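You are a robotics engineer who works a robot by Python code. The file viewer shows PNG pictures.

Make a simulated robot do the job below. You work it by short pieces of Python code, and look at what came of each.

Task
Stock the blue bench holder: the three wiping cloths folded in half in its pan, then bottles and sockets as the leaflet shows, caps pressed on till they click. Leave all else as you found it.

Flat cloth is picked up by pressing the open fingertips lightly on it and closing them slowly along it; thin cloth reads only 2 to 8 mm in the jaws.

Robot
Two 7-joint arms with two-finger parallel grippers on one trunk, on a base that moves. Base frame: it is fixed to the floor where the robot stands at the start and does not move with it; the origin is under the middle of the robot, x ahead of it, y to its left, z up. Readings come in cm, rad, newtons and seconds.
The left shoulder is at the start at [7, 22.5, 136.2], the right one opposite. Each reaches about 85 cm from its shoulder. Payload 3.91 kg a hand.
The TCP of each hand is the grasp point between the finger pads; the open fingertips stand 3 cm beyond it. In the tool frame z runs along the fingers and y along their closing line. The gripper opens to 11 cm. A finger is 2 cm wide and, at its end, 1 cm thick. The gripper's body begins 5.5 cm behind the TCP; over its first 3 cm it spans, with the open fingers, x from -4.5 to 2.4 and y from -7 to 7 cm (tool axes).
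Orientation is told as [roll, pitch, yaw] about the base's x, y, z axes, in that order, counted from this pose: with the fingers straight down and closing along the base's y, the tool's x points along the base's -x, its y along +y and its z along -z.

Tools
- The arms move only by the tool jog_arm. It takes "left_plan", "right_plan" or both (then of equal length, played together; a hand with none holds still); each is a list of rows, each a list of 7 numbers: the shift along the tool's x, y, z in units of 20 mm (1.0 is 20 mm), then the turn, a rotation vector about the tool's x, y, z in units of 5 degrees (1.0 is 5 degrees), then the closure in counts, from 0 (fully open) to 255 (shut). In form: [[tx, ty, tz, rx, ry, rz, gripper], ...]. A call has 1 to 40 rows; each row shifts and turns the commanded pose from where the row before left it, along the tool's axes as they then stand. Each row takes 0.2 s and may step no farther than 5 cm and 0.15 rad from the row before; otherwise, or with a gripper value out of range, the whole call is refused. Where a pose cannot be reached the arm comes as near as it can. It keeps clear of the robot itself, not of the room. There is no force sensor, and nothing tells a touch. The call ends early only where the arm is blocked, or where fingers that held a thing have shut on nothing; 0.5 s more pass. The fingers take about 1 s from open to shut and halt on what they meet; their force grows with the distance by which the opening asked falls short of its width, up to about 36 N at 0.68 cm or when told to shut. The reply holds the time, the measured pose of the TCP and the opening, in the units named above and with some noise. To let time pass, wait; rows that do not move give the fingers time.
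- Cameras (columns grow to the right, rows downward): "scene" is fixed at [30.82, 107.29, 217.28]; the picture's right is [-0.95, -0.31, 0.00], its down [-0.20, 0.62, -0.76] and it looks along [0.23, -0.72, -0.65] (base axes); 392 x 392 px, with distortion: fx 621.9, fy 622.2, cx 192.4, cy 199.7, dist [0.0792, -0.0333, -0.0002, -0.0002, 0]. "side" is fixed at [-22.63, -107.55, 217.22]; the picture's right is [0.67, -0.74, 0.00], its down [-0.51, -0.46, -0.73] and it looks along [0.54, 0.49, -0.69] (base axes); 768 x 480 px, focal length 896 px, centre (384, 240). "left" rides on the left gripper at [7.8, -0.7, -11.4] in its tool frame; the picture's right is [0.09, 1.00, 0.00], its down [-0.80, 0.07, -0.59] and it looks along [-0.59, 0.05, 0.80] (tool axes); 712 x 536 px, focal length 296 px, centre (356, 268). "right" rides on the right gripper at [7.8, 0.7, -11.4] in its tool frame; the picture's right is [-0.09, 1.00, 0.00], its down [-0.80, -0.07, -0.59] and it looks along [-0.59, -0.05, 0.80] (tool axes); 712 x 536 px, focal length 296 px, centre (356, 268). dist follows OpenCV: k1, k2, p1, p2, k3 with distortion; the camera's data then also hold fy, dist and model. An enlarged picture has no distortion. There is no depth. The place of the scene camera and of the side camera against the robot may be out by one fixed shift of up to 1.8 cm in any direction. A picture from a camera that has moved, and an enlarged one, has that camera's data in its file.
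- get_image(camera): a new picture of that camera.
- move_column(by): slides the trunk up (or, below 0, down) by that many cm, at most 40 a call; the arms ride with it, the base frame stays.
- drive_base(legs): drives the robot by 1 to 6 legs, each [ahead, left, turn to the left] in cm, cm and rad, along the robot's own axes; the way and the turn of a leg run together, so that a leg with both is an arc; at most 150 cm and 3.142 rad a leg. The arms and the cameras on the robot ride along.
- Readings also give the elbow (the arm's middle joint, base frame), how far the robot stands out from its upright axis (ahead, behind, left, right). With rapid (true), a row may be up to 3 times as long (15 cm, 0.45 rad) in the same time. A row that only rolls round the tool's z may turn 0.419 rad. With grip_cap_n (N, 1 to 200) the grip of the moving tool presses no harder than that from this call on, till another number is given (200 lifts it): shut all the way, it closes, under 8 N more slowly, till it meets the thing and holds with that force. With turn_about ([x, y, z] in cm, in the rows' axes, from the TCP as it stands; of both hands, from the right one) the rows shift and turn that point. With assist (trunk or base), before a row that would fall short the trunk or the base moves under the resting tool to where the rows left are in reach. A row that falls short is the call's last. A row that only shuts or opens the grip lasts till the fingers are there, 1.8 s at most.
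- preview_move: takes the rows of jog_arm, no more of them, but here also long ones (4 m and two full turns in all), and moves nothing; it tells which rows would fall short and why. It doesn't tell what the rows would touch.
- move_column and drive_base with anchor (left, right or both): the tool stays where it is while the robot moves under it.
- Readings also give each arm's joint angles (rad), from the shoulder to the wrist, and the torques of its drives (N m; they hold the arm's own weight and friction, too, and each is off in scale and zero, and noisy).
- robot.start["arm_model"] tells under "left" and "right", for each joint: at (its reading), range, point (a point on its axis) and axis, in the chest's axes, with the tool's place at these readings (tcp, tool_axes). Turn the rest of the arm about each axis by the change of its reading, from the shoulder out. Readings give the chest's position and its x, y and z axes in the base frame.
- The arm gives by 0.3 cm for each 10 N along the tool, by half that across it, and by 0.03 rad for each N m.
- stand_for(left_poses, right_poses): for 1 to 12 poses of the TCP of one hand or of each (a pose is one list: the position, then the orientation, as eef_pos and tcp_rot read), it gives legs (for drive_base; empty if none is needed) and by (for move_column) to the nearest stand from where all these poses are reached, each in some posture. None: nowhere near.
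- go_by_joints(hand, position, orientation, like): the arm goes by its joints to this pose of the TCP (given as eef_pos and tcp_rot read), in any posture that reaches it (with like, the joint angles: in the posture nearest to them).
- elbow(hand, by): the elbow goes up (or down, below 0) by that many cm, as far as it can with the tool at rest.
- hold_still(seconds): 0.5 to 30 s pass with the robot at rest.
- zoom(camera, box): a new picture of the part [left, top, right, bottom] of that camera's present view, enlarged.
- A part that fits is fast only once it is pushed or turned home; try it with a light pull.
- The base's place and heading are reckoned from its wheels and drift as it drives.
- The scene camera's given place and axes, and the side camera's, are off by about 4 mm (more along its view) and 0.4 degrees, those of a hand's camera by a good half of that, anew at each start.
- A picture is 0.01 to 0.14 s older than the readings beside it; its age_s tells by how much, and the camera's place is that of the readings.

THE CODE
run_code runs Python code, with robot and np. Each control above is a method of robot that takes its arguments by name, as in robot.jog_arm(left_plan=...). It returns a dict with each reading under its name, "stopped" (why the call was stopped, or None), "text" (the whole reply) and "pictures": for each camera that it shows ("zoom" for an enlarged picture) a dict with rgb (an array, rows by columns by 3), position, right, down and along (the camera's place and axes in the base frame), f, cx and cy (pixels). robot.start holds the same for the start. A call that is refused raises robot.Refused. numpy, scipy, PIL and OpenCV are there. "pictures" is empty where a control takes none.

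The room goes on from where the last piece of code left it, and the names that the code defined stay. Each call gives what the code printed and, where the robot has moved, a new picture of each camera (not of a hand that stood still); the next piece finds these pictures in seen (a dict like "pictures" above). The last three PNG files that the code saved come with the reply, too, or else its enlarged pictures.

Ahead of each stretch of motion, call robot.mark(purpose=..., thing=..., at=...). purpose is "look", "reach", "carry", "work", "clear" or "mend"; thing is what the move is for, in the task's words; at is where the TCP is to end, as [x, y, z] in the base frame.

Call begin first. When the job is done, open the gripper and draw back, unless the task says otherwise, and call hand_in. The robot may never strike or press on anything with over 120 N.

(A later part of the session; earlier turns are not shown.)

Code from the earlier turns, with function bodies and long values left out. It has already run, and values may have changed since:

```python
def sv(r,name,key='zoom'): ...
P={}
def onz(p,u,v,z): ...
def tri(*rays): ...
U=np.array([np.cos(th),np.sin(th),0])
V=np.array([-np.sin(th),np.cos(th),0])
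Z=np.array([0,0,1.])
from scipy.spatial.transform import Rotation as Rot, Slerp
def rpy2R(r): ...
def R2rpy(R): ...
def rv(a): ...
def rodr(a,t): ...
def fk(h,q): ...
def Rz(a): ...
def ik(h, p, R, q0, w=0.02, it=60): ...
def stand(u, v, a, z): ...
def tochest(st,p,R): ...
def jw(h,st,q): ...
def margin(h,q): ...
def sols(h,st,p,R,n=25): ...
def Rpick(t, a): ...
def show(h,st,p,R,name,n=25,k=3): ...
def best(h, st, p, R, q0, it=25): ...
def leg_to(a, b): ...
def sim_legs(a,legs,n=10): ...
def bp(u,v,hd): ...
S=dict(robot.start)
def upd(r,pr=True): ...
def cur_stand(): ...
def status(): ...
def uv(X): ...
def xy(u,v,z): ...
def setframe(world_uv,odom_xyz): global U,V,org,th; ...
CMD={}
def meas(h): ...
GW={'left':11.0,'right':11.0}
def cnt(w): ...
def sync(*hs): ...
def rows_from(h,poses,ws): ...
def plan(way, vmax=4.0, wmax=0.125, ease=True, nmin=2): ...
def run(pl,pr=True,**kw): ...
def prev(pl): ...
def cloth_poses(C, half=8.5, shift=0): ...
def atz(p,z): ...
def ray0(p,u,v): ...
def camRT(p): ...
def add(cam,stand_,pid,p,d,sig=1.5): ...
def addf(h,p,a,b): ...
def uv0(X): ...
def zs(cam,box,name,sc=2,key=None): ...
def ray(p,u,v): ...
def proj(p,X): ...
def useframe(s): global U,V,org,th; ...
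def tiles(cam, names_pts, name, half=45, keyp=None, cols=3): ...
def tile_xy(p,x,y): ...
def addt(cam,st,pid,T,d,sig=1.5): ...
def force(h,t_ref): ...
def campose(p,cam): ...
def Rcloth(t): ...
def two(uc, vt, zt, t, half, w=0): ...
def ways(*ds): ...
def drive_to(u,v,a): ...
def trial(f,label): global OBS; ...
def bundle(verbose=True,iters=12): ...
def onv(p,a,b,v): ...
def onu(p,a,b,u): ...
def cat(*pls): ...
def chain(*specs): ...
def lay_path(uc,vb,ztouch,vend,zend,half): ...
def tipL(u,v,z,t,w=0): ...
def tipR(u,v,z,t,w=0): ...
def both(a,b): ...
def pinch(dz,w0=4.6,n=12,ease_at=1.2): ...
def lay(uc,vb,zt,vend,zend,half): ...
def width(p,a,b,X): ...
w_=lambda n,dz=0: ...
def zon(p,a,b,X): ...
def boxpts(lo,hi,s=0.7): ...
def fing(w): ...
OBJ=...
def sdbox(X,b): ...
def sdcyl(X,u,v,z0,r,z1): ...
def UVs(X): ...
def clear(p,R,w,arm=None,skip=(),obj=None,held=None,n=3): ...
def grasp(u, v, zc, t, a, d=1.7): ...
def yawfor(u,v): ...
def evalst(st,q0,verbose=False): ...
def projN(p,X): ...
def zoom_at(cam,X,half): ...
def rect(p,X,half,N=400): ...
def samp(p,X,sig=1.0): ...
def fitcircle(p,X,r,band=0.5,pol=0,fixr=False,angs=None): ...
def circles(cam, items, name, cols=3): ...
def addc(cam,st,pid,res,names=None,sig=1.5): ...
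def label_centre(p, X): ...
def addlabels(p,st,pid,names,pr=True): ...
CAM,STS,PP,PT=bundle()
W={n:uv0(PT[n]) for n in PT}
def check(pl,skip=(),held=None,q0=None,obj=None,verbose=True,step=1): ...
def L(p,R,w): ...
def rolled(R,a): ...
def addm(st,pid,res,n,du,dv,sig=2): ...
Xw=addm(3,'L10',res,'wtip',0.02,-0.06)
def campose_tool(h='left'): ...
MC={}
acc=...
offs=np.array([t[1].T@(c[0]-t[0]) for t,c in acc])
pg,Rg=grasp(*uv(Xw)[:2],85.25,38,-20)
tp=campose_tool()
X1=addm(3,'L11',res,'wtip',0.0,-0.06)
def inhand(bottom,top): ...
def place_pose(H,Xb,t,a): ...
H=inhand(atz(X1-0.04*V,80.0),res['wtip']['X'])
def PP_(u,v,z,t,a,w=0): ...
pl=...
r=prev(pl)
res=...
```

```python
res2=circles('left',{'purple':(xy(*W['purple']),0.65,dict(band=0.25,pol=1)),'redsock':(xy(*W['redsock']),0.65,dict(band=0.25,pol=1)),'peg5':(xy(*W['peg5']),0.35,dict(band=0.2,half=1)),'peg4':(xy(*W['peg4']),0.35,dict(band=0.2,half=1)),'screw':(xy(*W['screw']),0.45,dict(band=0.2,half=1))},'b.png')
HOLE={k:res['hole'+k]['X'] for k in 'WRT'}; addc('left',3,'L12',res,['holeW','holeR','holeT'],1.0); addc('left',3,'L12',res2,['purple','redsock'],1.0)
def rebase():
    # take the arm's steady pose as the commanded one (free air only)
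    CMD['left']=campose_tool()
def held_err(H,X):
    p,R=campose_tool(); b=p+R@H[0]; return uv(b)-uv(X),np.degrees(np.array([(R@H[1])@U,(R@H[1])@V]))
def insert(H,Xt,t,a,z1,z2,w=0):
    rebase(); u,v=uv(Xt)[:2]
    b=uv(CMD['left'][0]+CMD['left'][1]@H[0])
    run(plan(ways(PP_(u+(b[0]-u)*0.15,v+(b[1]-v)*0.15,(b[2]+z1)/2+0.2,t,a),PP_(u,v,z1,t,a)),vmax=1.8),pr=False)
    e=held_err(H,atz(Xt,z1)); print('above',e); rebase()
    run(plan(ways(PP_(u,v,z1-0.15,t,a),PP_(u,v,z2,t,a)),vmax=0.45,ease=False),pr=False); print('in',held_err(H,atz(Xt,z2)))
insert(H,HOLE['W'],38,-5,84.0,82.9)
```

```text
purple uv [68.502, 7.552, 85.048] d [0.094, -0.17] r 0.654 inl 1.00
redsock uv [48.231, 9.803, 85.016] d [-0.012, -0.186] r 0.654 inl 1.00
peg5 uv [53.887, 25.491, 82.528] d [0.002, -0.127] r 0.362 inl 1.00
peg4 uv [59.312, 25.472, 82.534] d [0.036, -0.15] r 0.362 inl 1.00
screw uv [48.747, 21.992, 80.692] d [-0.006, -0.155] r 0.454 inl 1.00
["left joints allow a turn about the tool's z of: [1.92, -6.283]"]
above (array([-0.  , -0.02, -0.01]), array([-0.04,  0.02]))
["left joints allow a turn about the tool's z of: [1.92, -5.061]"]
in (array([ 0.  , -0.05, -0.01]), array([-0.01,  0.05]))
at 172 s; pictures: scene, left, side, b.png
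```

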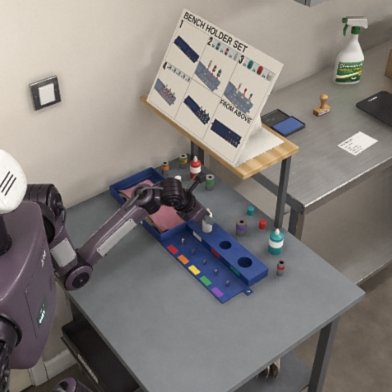

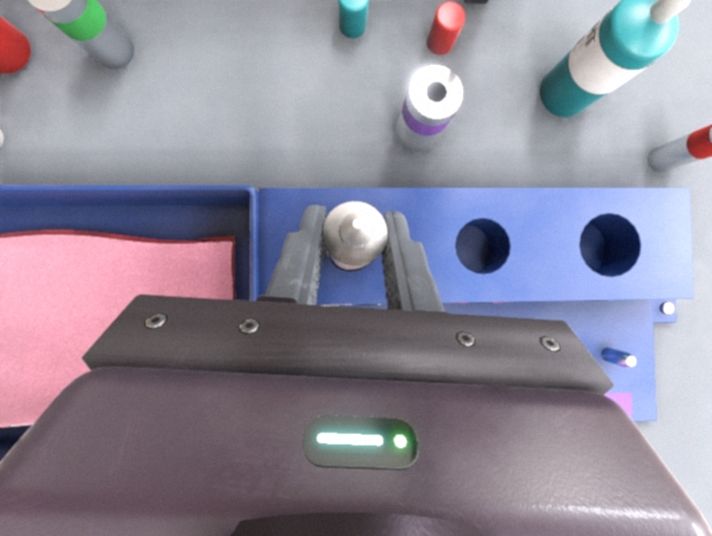

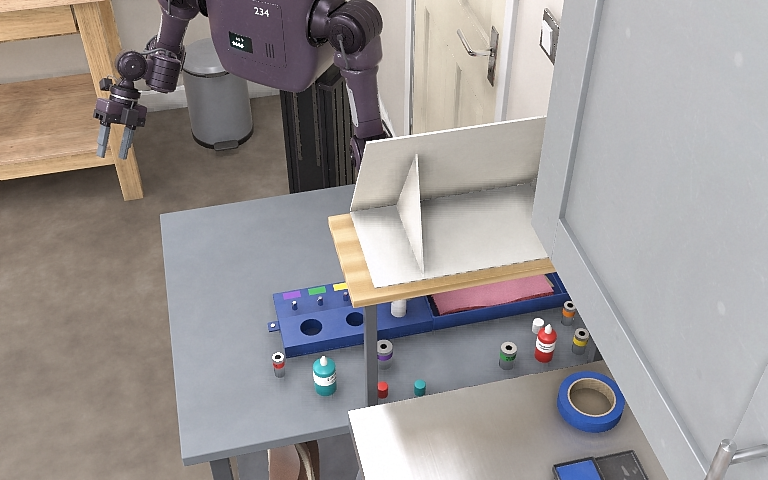

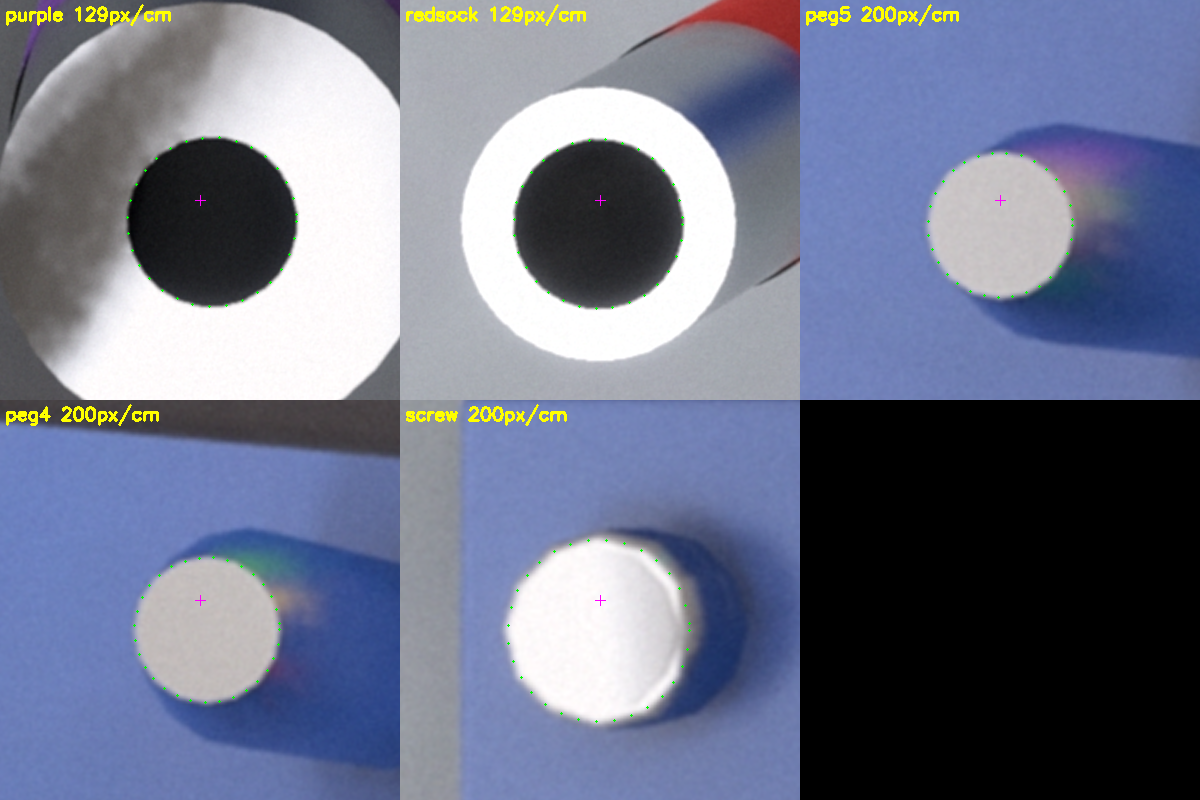

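```python
addc('left',3,'L12',res2,['peg5','peg4','screw'],1.0)
u,v=uv(HOLE['W'])[:2]; t0L=np.array(S['left_joint torques'])
run(plan(ways(PP_(u,v+0.04,81.0,38,-5),PP_(u,v+0.04,80.3,38,-5)),vmax=0.9)); print(held_err(H,atz(HOLE['W'],80.3)),force('left',t0L))
def tipcheck(H,hh,r=0.2,name='a.png',band=0.12):
    p,R=campose_tool(); X=p+R@(H[0]+hh*H[1]); return circles('left',{'tip':(X,r,dict(band=band,half=r+0.8))},name)
rr=tipcheck(H,9.224)
```

```text
left 5 rows; uv [74.   18.3  87.27] err [-0.06  0.06  0.3 ] rot err [-0.17  0.26  0.04] w 2.88 elb [81. 63. 90.]
["left joints allow a turn about the tool's z of: [1.92, -3.491]"]
(array([-0.02,  0.07,  0.3 ]), array([0.04, 0.28])) [-1.89  2.19  6.81]
tip uv [73.997, 17.211, 89.826] d [-0.004, -0.007] r 0.200 inl 1.00
at 174 s; pictures: scene, left, side, a.png
```

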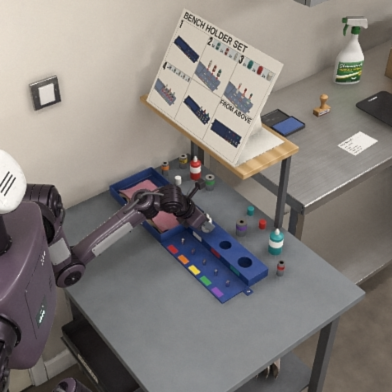

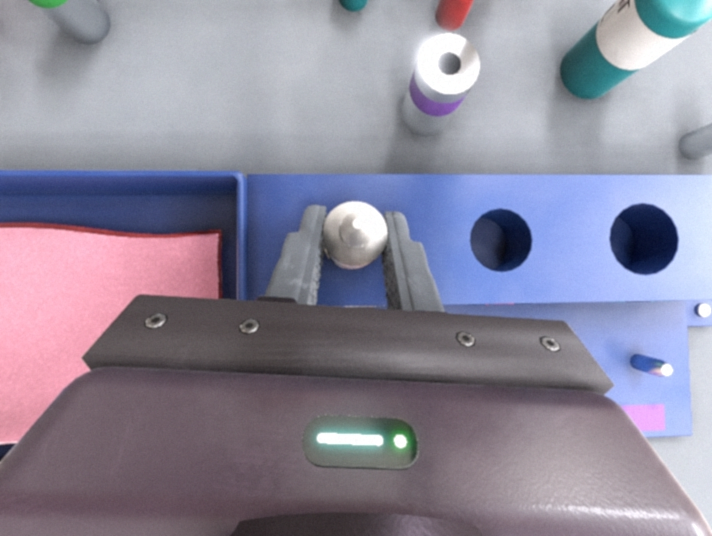

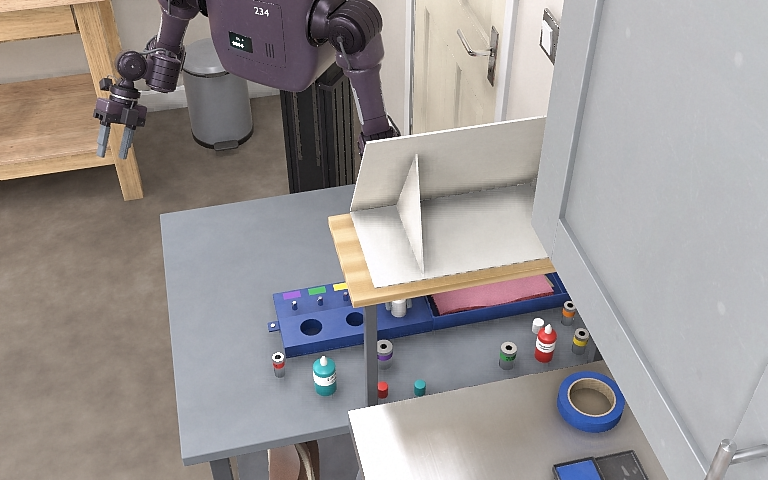

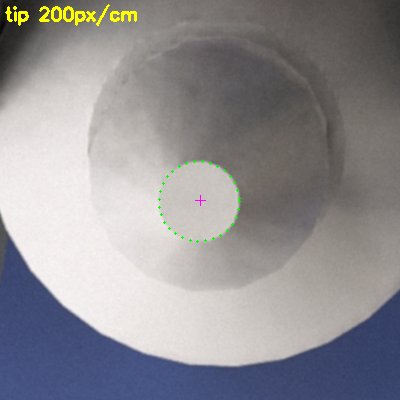

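```python
def release(w,up=0.22):
    p,R=CMD['left']; run({'left':([(p+up*Z,R),(p+up*Z,R)],[GW['left'],w])},pr=False)
robot.mark(purpose='clear',thing='white bottle',at=(CMD['left'][0]-5*CMD['left'][1][:,2]).tolist())
release(4.4); rebase()
OBJ['wb']=[*uv(HOLE['W'])[:2],80.6,1.5,87.9,89.85]
tR=46; pg,Rg=grasp(*OBJ['rb'][:2],85.25,tR,15); ppre=pg-6*Rg[:,2]-1.0*Z
p0,R0_=CMD['left']
pl=plan(ways(L(p0-4.5*R0_[:,2],R0_,4.6),L(xy(85,19,91.5),Rpick(43,6),5.2),L(ppre,Rg,5.3)),vmax=3,wmax=0.08); check(pl); r=prev(pl)
if 'every row' in r['text']:
    robot.mark(purpose='reach',thing='red bottle',at=pg.tolist()); run(pl); status()
    res=circles('left',{'redtip':(xy(*W['redtip']),0.2,dict(band=0.25,half=1)),'green':(xy(*W['green']),0.65,dict(band=0.3,pol=1)),'yellow':(xy(*W['yellow']),0.65,dict(band=0.3,pol=1)),'orange':(xy(*W['orange']),0.65,dict(band=0.3,pol=1)),'wcap':(xy(*W['wcap']),1.07,dict(band=0.3,pol=-1))},'a.png')
```

```text
["left joints allow a turn about the tool's z of: [1.92, -3.491]"]
rows 14 min margin 0.42 q end [ 0.05  0.59  0.94  1.36 -0.45 -1.01 -2.58] closest [(0.58, 0, 'fing', 'wb'), (1.98, 0, 'fing', 'block'), (2.28, 13, 'fing', 'rb'), (3.13, 9, 'cam', 'shelf'), (3.21, 0, 'fing', 'pan')]
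every row is in reach
left 14 rows; uv [97.95  7.08 89.7 ] err [-0.16 -0.05  0.1 ] rot err [-0.03 -0.07 -0.41] w 5.18 elb [89. 55. 95.]
["left joints allow a turn about the tool's z of: [1.745, -6.283]"]
t 178.4 base uv [64.63 88.41] hd -131.1 chest z 119.24
left uv [97.95  7.08 89.7 ] rpy [-0.002, 0.803, 1.257] w 5.18 elb [89. 55. 95.] q [ 0.06  0.58  0.96  1.36 -0.46 -1.01 -2.61]
right uv [20.84 75.91 91.92] rpy [-0.59, -0.143, -1.504] w 5.01 elb [ 35. 110.  93.] q [-0.22  0.51 -0.4   2.51  1.41 -1.59 -2.08]
redtip uv [99.635, 1.587, 89.204] d [0.085, -0.188] r 0.203 inl 0.91
green uv [91.8, 1.373, 85.0] d [0.052, -0.184] r 0.658 inl 1.00
yellow uv [106.946, 1.372, 84.973] d [0.114, -0.181] r 0.658 inl 1.00
orange uv [107.579, 8.918, 84.988] d [0.13, -0.152] r 0.659 inl 1.00
wcap uv [100.625, 8.444, 82.44] d [-0.136, -0.024] r 1.035 inl 0.69
at 178 s; pictures: scene, left, side, a.png
```

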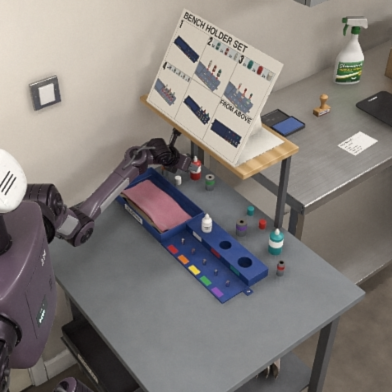

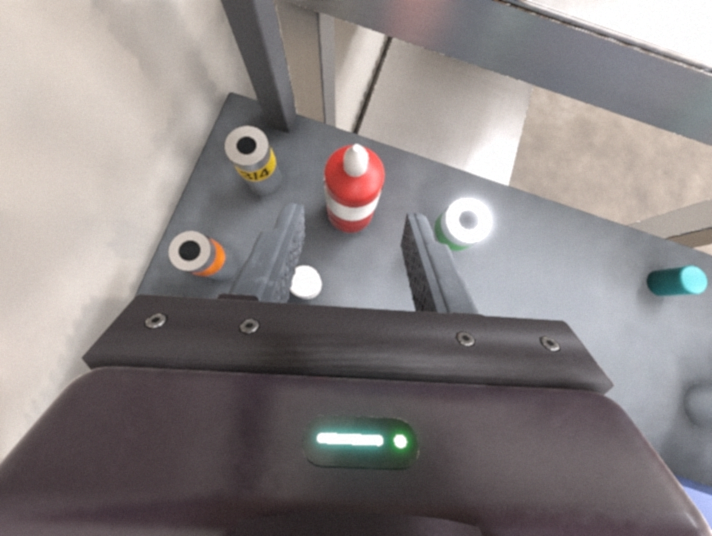

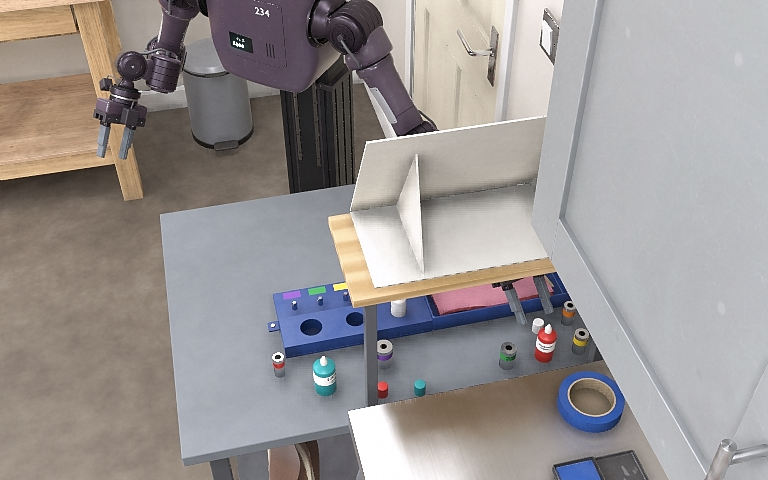

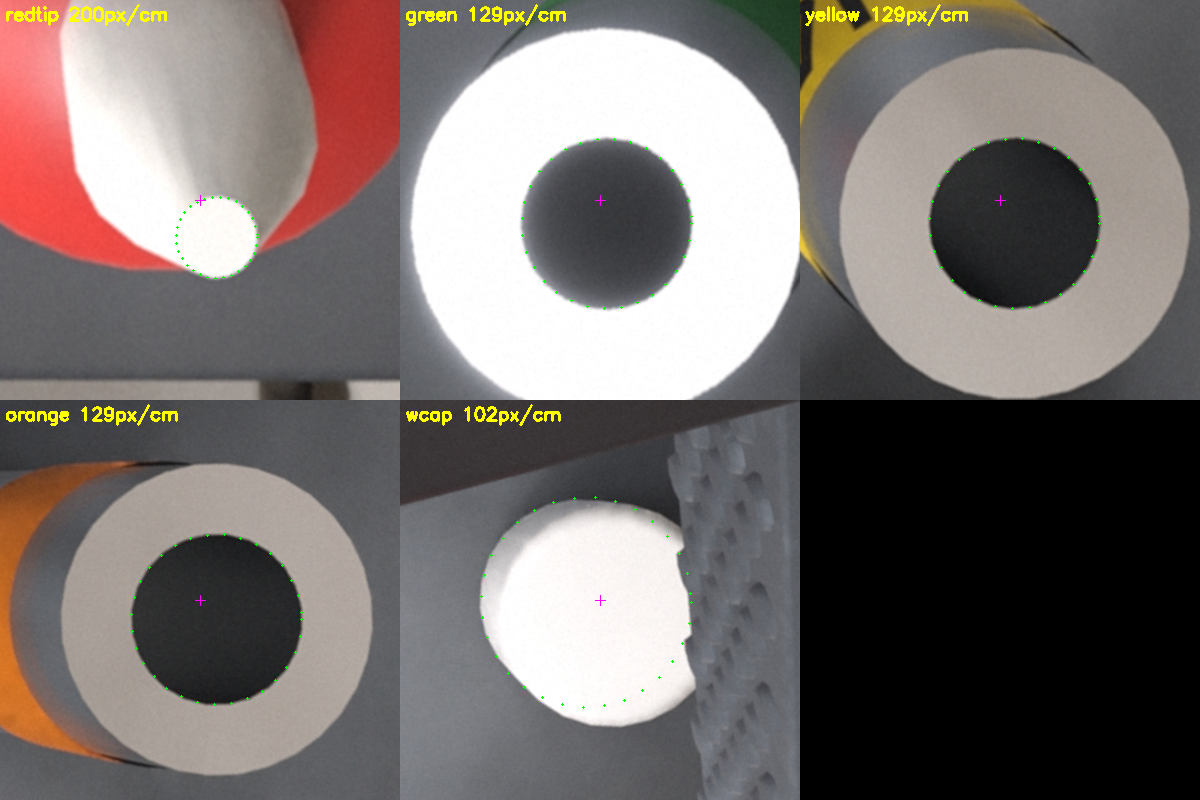

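```python
addc('left',3,'L13',res,['redtip','green','yellow','orange'],1.0)
def refit(v=False):
    global CAM,STS,PP,PT,W
    CAM,STS,PP,PT=bundle(v); W={n:uv0(PT[n]) for n in PT}; useframe(STS[3])
refit(True)
print('; '.join('%s %s'%(n,W[n]) for n in W if n[:3] in('peg','hol') or n in('green','yellow','orange','purple','redsock','wcap','tcap','rcap','wtip','redtip','tealtip')))
def remeasure(r,z=None):
    X=r['X'] if z is None else atz(r['X'],z); return fitcircle(r['p'],X,r['r'],band=0.12)[0]
Xr=remeasure(res['redtip'],89.22); print(uv(Xr))
rebase(); pg,Rg=grasp(*uv(Xr)[:2],85.25,tR,15)
pl=plan(ways(L(pg,Rg,5.2)),vmax=1.8); check(pl,skip=('rb',)); run(pl)
res=circles('left',{'tip':(Xr,0.2,dict(band=0.15,half=1))},'a.png')
```

```text
it 3 rms 0.43 fing [-0.71  0.5  -0.68 -0.46  0.78 -0.  ] pp max 0.062
left [ 0.08 -0.13  0.36] [-0.31 -0.15  0.1 ]
right [-0.02  0.21  0.1 ] [ 0.09 -0.07  0.  ]
scene [-1.18 -0.82 -1.56] [-0.31  0.04 -0.07]
side [ 0.46 -1.19 -0.07] [ 0.15 -0.12  0.08]
{0: ([0.0, 0.0], 0.0), 1: ([2.07, -0.83], 1.32), 2: ([2.28, -1.43], 1.5), 3: ([2.15, -1.33], 1.53)}
green [91.79  1.51 85.02]; holeR [64.96 17.25 83.4 ]; holeT [55.94 17.29 83.39]; holeW [73.98 17.21 83.4 ]; orange [107.53   9.01  85.02]; peg1 [75.72 25.32 82.23]; peg2 [70.15 25.46 82.4 ]; peg3 [64.71 25.57 82.49]; peg4 [59.32 25.6  82.54]; peg5 [53.92 25.62 82.55]; purple [68.46  7.68 85.04]; rcap [66.41  0.38 82.44]; redsock [48.27  9.99 85.05]; redtip [99.6   1.72 89.23]; tcap [73.44 -0.82 82.48]; tealtip [56.27  4.47 89.23]; wcap [100.82   8.41  82.46]; wtip [46.07  4.66 89.24]; yellow [106.89   1.49  85.  ]
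[99.6   1.68 89.22]
rows 6 min margin 0.40 q end [ 0.14  0.72  0.8   1.07 -0.37 -0.84 -2.6 ] closest [(1.85, 5, 'fing', 'ys'), (1.89, 5, 'fing', 'gs'), (3.63, 5, 'fing', 'table'), (4.13, 1, 'fing', 'wc'), (4.39, 5, 'body', 'os')]
left 6 rows; uv [99.26  2.86 86.39] err [-0.02 -0.01 -0.04] rot err [ 0.08 -0.11  0.03] w 5.18 elb [90. 51. 98.]
["left joints allow a turn about the tool's z of: [1.745, -6.283]"]
tip uv [99.56, 1.66, 89.22] d [-0.039, -0.024] r 0.251 inl 0.89
at 180 s; pictures: scene, left, side, a.png
```

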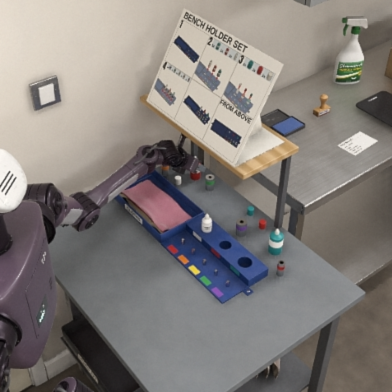

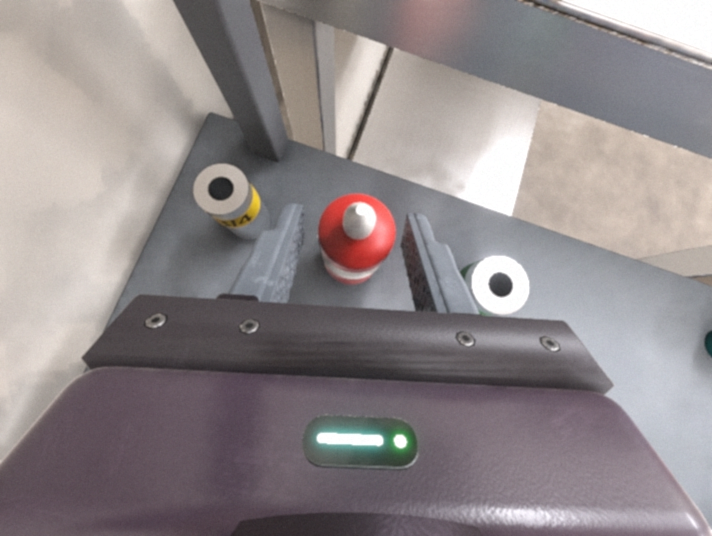

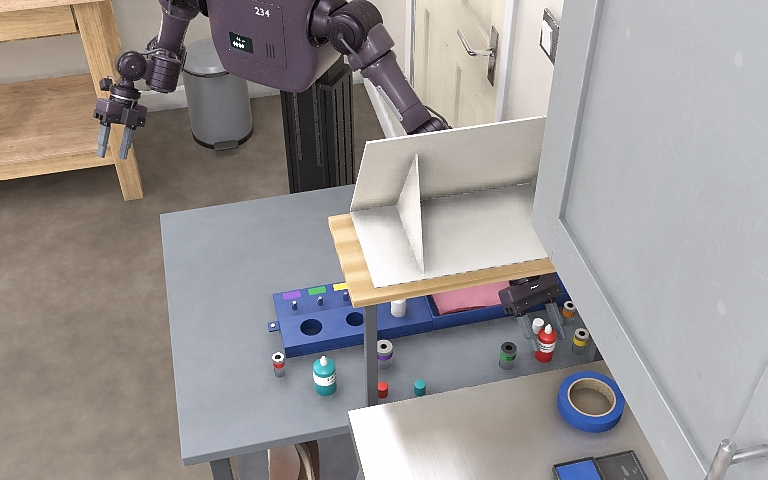

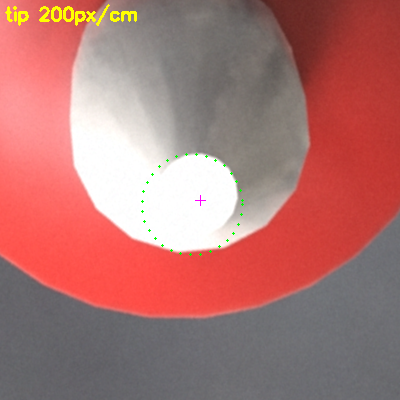

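```python
X1=Xr-0.02*U+0.03*V
arc=np.arange(40,170,2)
r0=circles('left',{'foot':(atz(X1,80.1),1.78,dict(band=0.2,angs=arc,fixr=True))},'b.png')
robot.mark(purpose='carry',thing='red bottle',at=pg.tolist())
run({'left':([CMD['left']],[0])},grip_cap_n=16)
res=circles('left',{'tip':(X1,0.2,dict(band=0.1,half=1,fixr=True)),'foot':(atz(X1,80.1),1.78,dict(band=0.2,angs=arc,fixr=True))},'a.png')
```

```text
foot uv [99.567, 1.739, 80.1] d [-0.013, 0.026] r 1.780 inl 0.97
left 1 rows; uv [99.23  2.88 86.37] err [-0.05  0.01 -0.06] rot err [0.18 0.23 0.06] w 3.5 elb [90. 51. 98.]
["left joints allow a turn about the tool's z of: [1.745, -6.283]"]
tip uv [99.669, 1.706, 89.22] d [0.09, -0.007] r 0.200 inl 1.00
foot uv [99.597, 1.734, 80.1] d [0.018, 0.021] r 1.780 inl 0.97
at 181 s; pictures: scene, left, side, b.png, a.png
```

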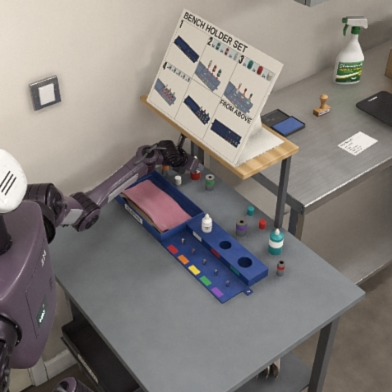

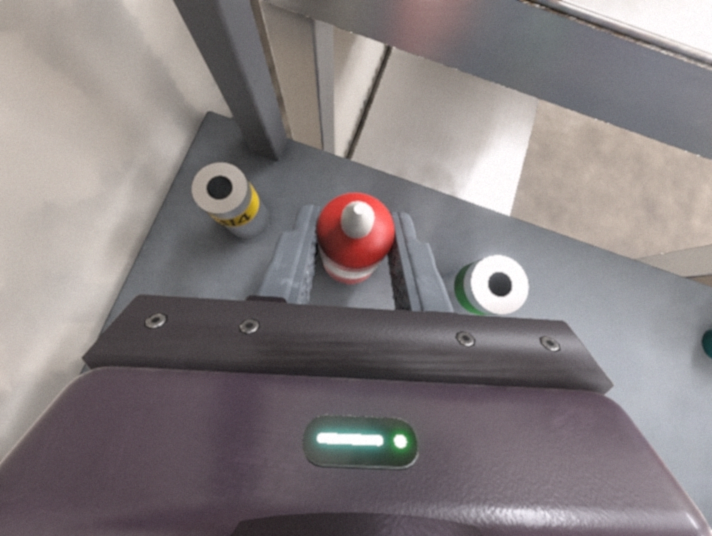

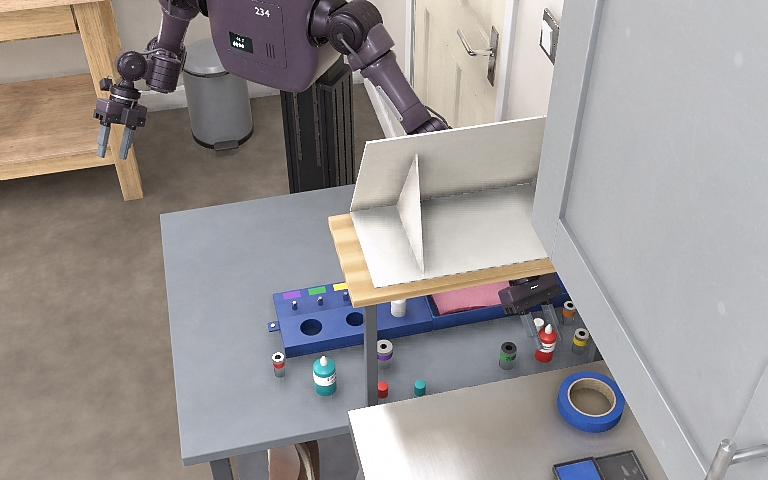

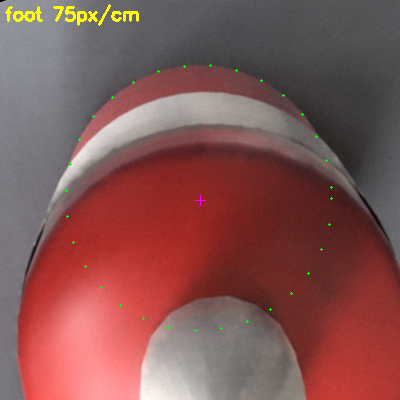

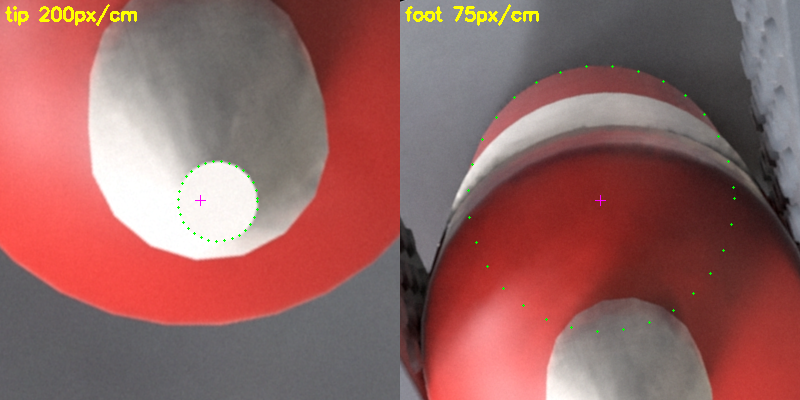

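```python
H=inhand(atz(res['foot']['X']-0.02*V+0.01*U,80.0),res['tip']['X']); o_rb=OBJ.pop('rb')
pl=plan(ways(L(CMD['left'][0]+3.6*Z+0.4*V,Rg,0),PP_(97.5,9,84.9,tR,14),PP_(87,21,85.2,tR,6),PP_(74,24.5,85.0,tR,-2),PP_(66.6,22.0,84.8,tR,-6)),vmax=3.0,wmax=0.08)
check(pl,held=(H[0],1.8,6.3),skip=(('held','table'),)); r=prev(pl)
def held_now(H,hh,rfoot,name='b.png',arc=np.arange(30,150,2),rtip=0.2):
    p,R=campose_tool(); b=p+R@H[0]; t=b+hh*(R@H[1])
    return circles('left',{'tip':(t,rtip,dict(band=0.12,half=rtip+0.8,fixr=True)),'foot':(b+0.1*Z,rfoot,dict(band=0.18,angs=arc,fixr=True))},name)
if 'every row' in r['text']:
    robot.mark(purpose='carry',thing='red bottle',at=place_pose(H,xy(64.96,17.25,80.6),tR,-6)[0].tolist()); run(pl); status()
    res=circles('left',{'holeR':(xy(*W['holeR']),1.92,dict(band=0.25,pol=1,fixr=True)),'holeT':(xy(*W['holeT']),2.22,dict(band=0.25,pol=1)),'wtip':(xy(*W['holeW'][:2],89.84),0.2,dict(band=0.3,half=1,fixr=True))},'a.png')
    rh=held_now(H,9.22,1.78)
```

```text
rows 18 min margin 0.26 q end [-0.21  0.42  0.36  2.12 -0.38 -1.28 -2.24] closest [(1.15, 5, 'held', 'pan'), (1.4, 17, 'held', 'block'), (2.32, 3, 'held', 'wc'), (2.8, 4, 'cam', 'shelf'), (2.91, 2, 'j6', 'shelf')]
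every row is in reach
left 18 rows; uv [66.58 23.1  91.13] err [-0.1  -0.13 -0.04] rot err [-0.06 -0.01  0.43] w 3.47 elb [89. 63. 92.]
["left joints allow a turn about the tool's z of: [2.269, -2.967]"]
t 186.1 base uv [64.63 88.47] hd -131.1 chest z 119.31
left uv [66.58 23.1  91.13] rpy [-0.004, 0.805, 0.904] w 3.47 elb [89. 63. 92.] q [-0.21  0.42  0.36  2.12 -0.37 -1.28 -2.24]
right uv [20.8  76.03 91.9 ] rpy [-0.59, -0.143, -1.504] w 5.01 elb [ 36. 110.  93.] q [-0.22  0.51 -0.4   2.51  1.41 -1.58 -2.09]
holeR uv [65.023, 17.2, 83.398] d [0.06, -0.052] r 1.920 inl 0.68
holeT uv [56.026, 17.234, 83.39] d [0.084, -0.056] r 2.216 inl 1.00
wtip uv [73.989, 17.261, 89.84] d [0.007, 0.047] r 0.200 inl 0.92
tip uv [66.53, 21.868, 93.971] d [-0.011, -0.008] r 0.200 inl 1.00
foot uv [66.543, 21.884, 84.851] d [-0.011, 0.021] r 1.780 inl 1.00
at 186 s; pictures: scene, left, side, a.png, b.png
```

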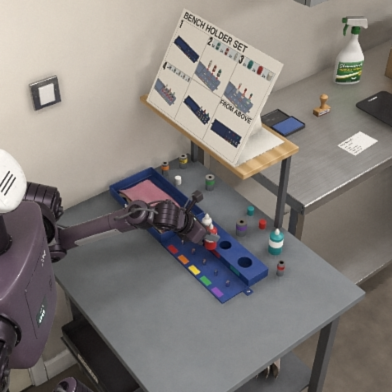

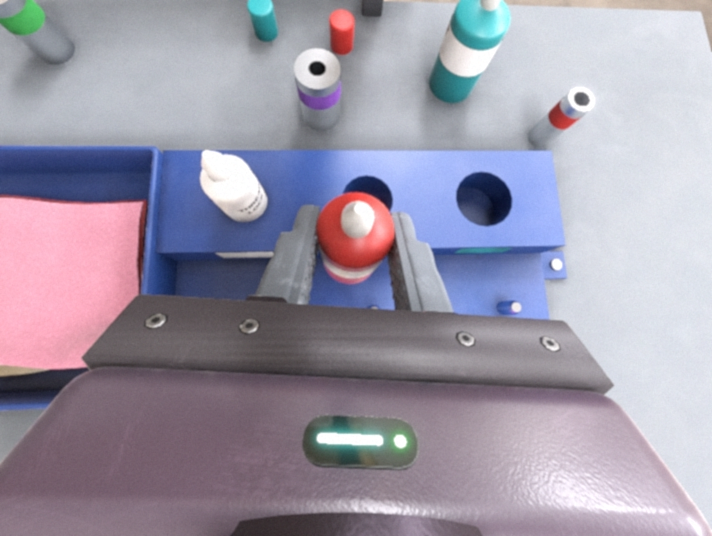

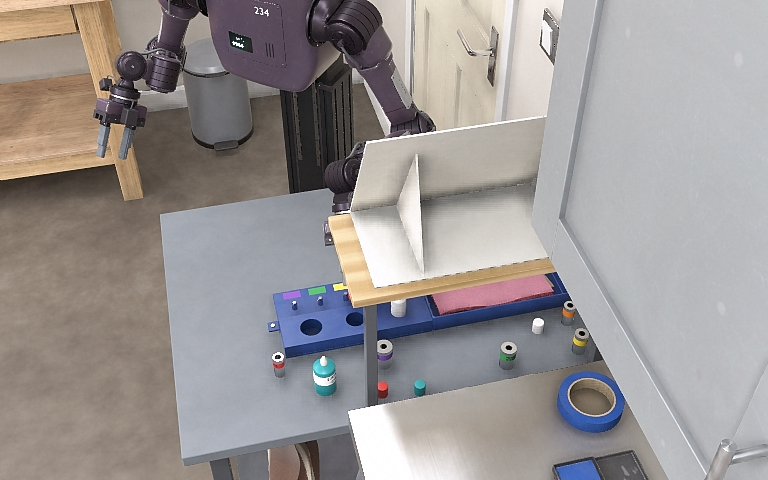

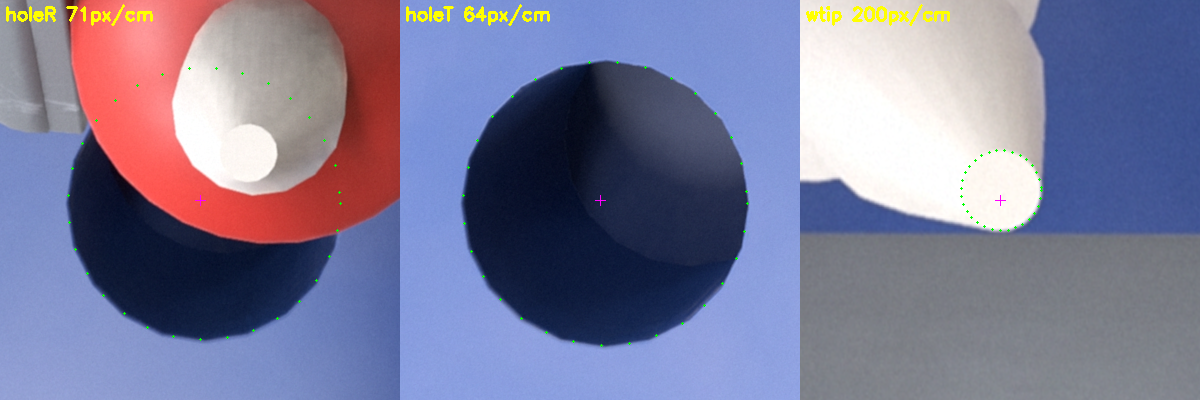

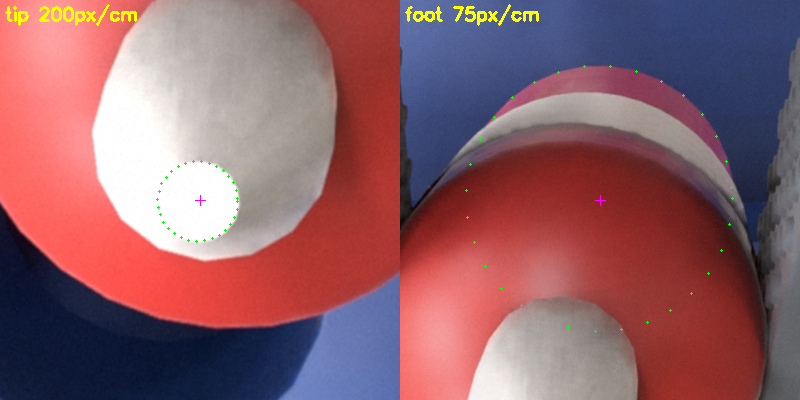

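```python
HOLE['R']=res['holeR']['X']; addc('left',3,'L14',res,['holeR','holeT'],1.0)
insert(H,HOLE['R'],tR,-6,84.0,82.9)
e=held_err(H,atz(HOLE['R'],82.9))[0]
if e[2]<0.12:
    u,v=uv(HOLE['R'])[:2]-e[:2]; t0L=np.array(S['left_joint torques'])
    run(plan(ways(PP_(u,v,81.2,tR,-6),PP_(u,v,80.4,tR,-6)),vmax=0.9)); print(held_err(H,atz(HOLE['R'],80.6)),force('left',t0L))
    rr=tipcheck(H,9.22)
```

```text
["left joints allow a turn about the tool's z of: [2.094, -2.793]"]
above (array([ 0.  ,  0.04, -0.03]), array([-0.1 , -0.03]))
["left joints allow a turn about the tool's z of: [1.92, -2.618]"]
in (array([-0.  , -0.09,  0.06]), array([-0.09, -0.04]))
left 5 rows; uv [65.05 18.45 86.96] err [-0.06 -0.07  0.19] rot err [-0.05  0.09 -0.05] w 3.47 elb [89. 59. 94.]
["left joints allow a turn about the tool's z of: [1.92, -2.269]"]
(array([-0.04,  0.  , -0.01]), array([0.02, 0.13])) [-2.07 -0.87  2.98]
tip uv [64.96, 17.164, 89.806] d [-0.03, -0.06] r 0.242 inl 1.00
at 190 s; pictures: scene, left, side, a.png
```

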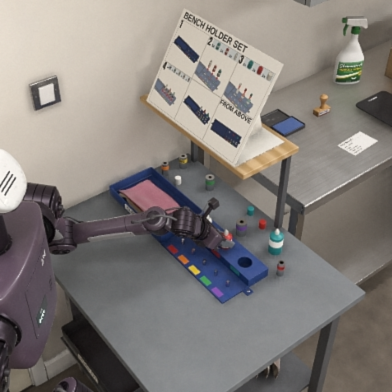

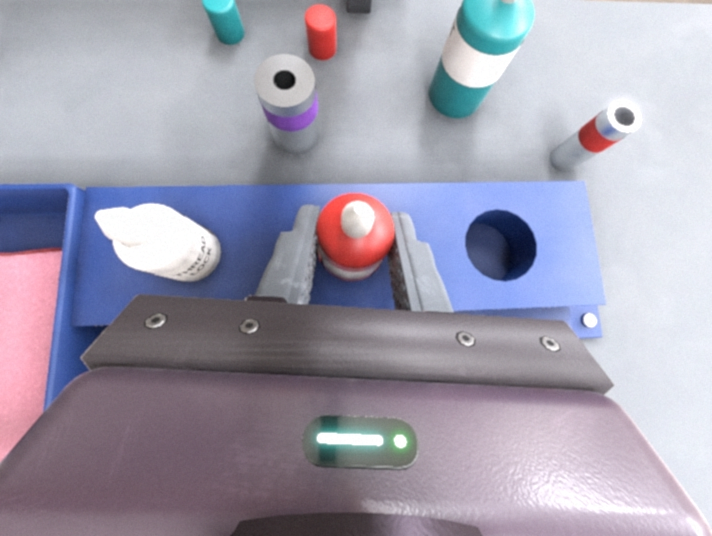

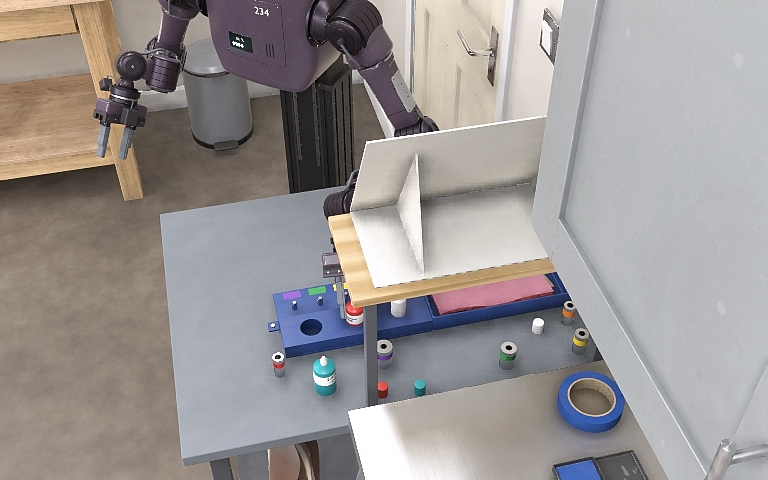

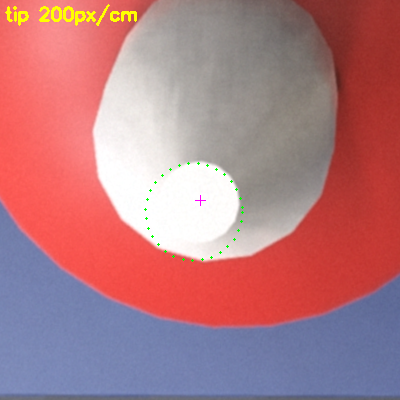

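```python
robot.mark(purpose='clear',thing='red bottle',at=(CMD['left'][0]-5*CMD['left'][1][:,2]).tolist())
release(5.0,0.15); rebase()
OBJ['rb']=[*uv(HOLE['R'])[:2],80.6,1.8,87.9,89.85]; OBJ['tb'][:2]=W['tealtip'][:2]
tT=44; pg,Rg=grasp(*OBJ['tb'][:2],85.25,tT,-10); ppre=pg-6*Rg[:,2]
p0,R0_=CMD['left']
pl=plan(ways(L(p0-6*R0_[:,2]+0.5*Z,R0_,5.2),L(xy(59,20,93.5),Rpick(tT,-8),5.8),L(ppre,Rg,5.9)),vmax=3,wmax=0.08); check(pl); r=prev(pl)
if 'every row' in r['text']:
    robot.mark(purpose='reach',thing='teal bottle',at=pg.tolist()); run(pl); status()
    res=circles('left',{'tealtip':(xy(*W['tealtip']),0.2,dict(band=0.15,half=1,fixr=True)),'foot':(xy(*W['tealtip'][:2],80.1),2.08,dict(band=0.2,angs=np.arange(20,150,2),fixr=True)),'rcap':(xy(*W['rcap']),1.07,dict(band=0.3)),'tcap':(xy(*W['tcap']),1.07,dict(band=0.3))},'a.png',cols=2)
```

```text
["left joints allow a turn about the tool's z of: [1.92, -2.269]"]
rows 11 min margin 0.42 q end [ 0.38  0.5   0.06  1.49 -0.34 -1.18 -2.33] closest [(0.57, 0, 'fing', 'rb'), (1.8, 0, 'fing', 'block'), (2.42, 7, 'cam', 'shelf'), (2.73, 10, 'fing', 'tb'), (3.04, 0, 'fing', 'wb')]
every row is in reach
left 11 rows; uv [57.23  9.69 90.87] err [ 0.03 -0.04  0.08] rot err [0.16 0.35 0.12] w 5.77 elb [81. 50. 95.]
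["left joints allow a turn about the tool's z of: [1.92, -3.84]"]
t 193.0 base uv [64.63 88.47] hd -131.1 chest z 119.3
left uv [57.23  9.69 90.87] rpy [0.009, 0.77, 0.838] w 5.77 elb [81. 50. 95.] q [ 0.36  0.5   0.09  1.51 -0.35 -1.18 -2.32]
right uv [20.82 76.02 91.91] rpy [-0.59, -0.143, -1.504] w 5.01 elb [ 35. 110.  93.] q [-0.23  0.51 -0.4   2.51  1.41 -1.58 -2.08]
tealtip uv [56.28, 4.457, 89.226] d [0.013, -0.008] r 0.200 inl 0.96
foot uv [56.28, 4.476, 80.1] d [0.014, 0.011] r 2.080 inl 1.00
rcap uv [66.446, 0.416, 82.441] d [0.034, 0.035] r 1.060 inl 0.78
tcap uv [73.421, -0.83, 82.478] d [-0.017, -0.006] r 1.053 inl 0.74
at 193 s; pictures: scene, left, side, a.png
```

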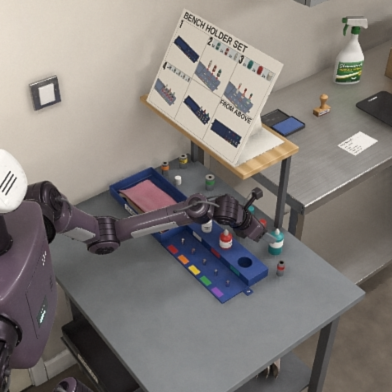

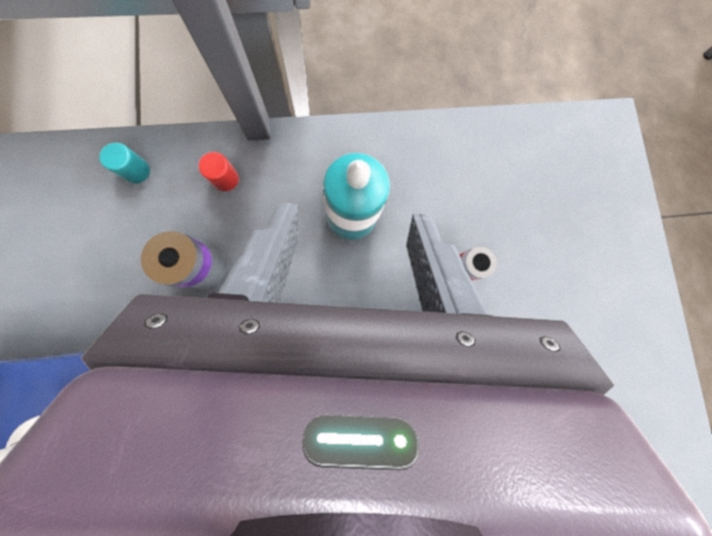

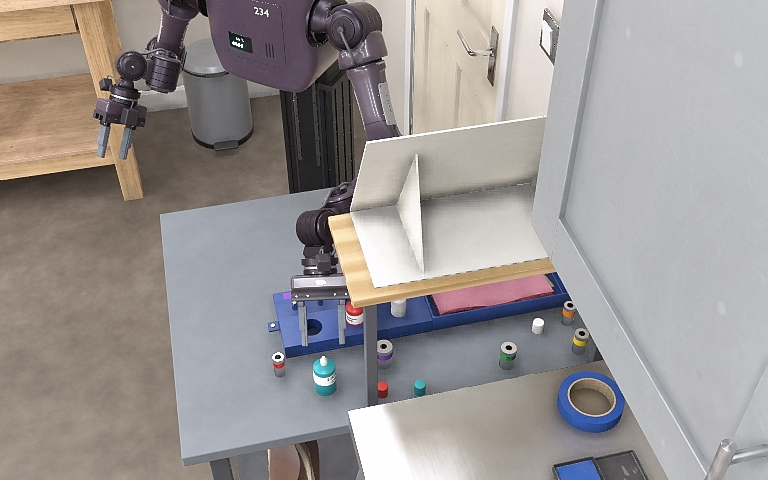

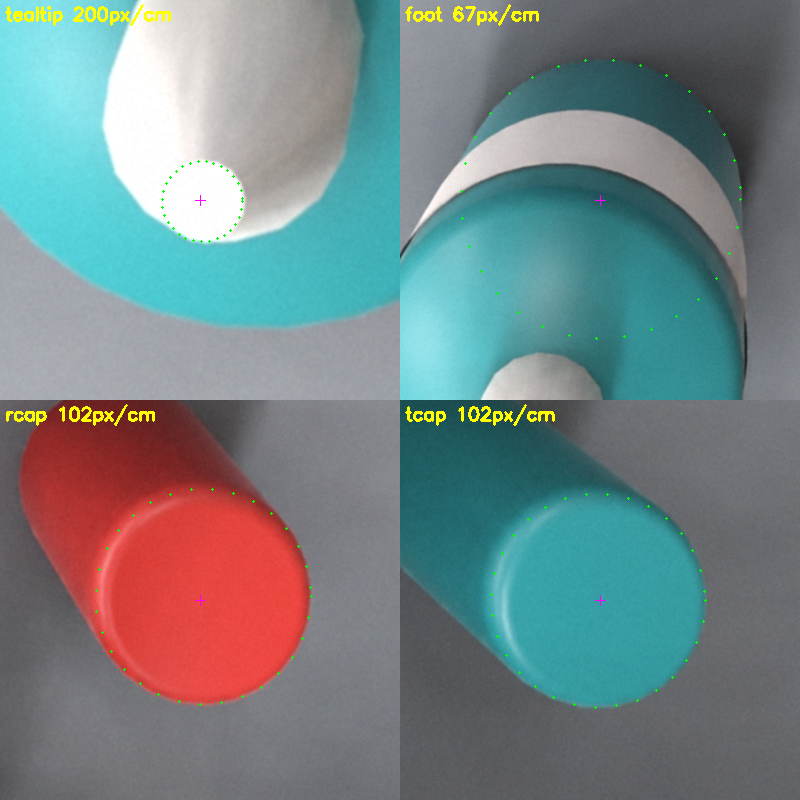

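```python
X1=res['tealtip']['X']; rebase(); pg,Rg=grasp(*uv(X1)[:2],85.25,tT,-10)
pl=plan(ways(L(pg,Rg,5.8)),vmax=1.8); check(pl,skip=('tb',)); run(pl)
robot.mark(purpose='carry',thing='teal bottle',at=xy(56,18.4,87).tolist())
run({'left':([CMD['left']],[0])},grip_cap_n=16)
res=circles('left',{'tip':(X1,0.2,dict(band=0.15,half=1,fixr=True)),'foot':(atz(X1,80.1),2.08,dict(band=0.2,angs=np.arange(30,140,2),fixr=True))},'a.png')
H=inhand(atz(res['foot']['X']-0.02*V,80.0),res['tip']['X']); print(H,np.degrees(np.arccos((Rg@H[1])[2]))); o_tb=OBJ.pop('tb')
pl=plan(ways(L(CMD['left'][0]+3.2*Z+0.5*V,Rg,0),PP_(56.1,10,84.6,tT,-10),PP_(56.0,17.25,84.3,tT,-10)),vmax=2.4,wmax=0.08)
check(pl,held=(H[0],2.1,6.3),skip=(('held','table'),)); r=prev(pl)
if 'every row' in r['text'] and np.degrees(np.arccos((Rg@H[1])[2]))<1.5:
    run(pl); rh=held_now(H,9.22,2.08,arc=np.arange(40,130,2))
    res=circles('left',{'screw':(xy(*W['screw']),0.45,dict(band=0.2,half=1)),'redsock':(xy(*W['redsock']),0.65,dict(band=0.25,pol=1)),'purple':(xy(*W['purple']),0.65,dict(band=0.25,pol=1))},'c.png')
```

```text
rows 6 min margin 0.64 q end [ 0.49  0.53 -0.06  1.22 -0.25 -1.01 -2.36] closest [(3.62, 5, 'fing', 'table'), (3.86, 4, 'fing', 'rs'), (3.91, 0, 'cam', 'shelf'), (4.01, 4, 'box', 'rb'), (4.03, 2, 'body', 'rb')]
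left 6 rows; uv [56.49  5.64 86.48] err [0.   0.02 0.01] rot err [0.11 0.29 0.2 ] w 5.77 elb [79. 48. 97.]
["left joints allow a turn about the tool's z of: [2.443, -6.283]"]
left 1 rows; uv [56.43  5.69 86.48] err [-0.05  0.07  0.01] rot err [-0.11 -0.12  0.24] w 4.09 elb [79. 48. 97.]
["left joints allow a turn about the tool's z of: [2.443, -6.283]"]
tip uv [56.319, 4.527, 89.226] d [0.039, 0.07] r 0.200 inl 0.96
foot uv [56.096, 4.396, 80.1] d [-0.183, -0.061] r 2.080 inl 0.65
(array([-3.54,  0.16,  5.6 ]), array([ 0.68, -0.02, -0.73])) 1.7702801302485032
rows 9 min margin 0.66 q end [ 0.18  0.49  0.03  1.81 -0.33 -1.35 -2.22] closest [(0.9, 8, 'held', 'block'), (3.52, 2, 'j6', 'shelf'), (3.75, 4, 'cam', 'shelf'), (4.03, 4, 'body', 'rb'), (4.19, 8, 'held', 'plate')]
every row is in reach
at 196 s; pictures: scene, left, side, a.png
```

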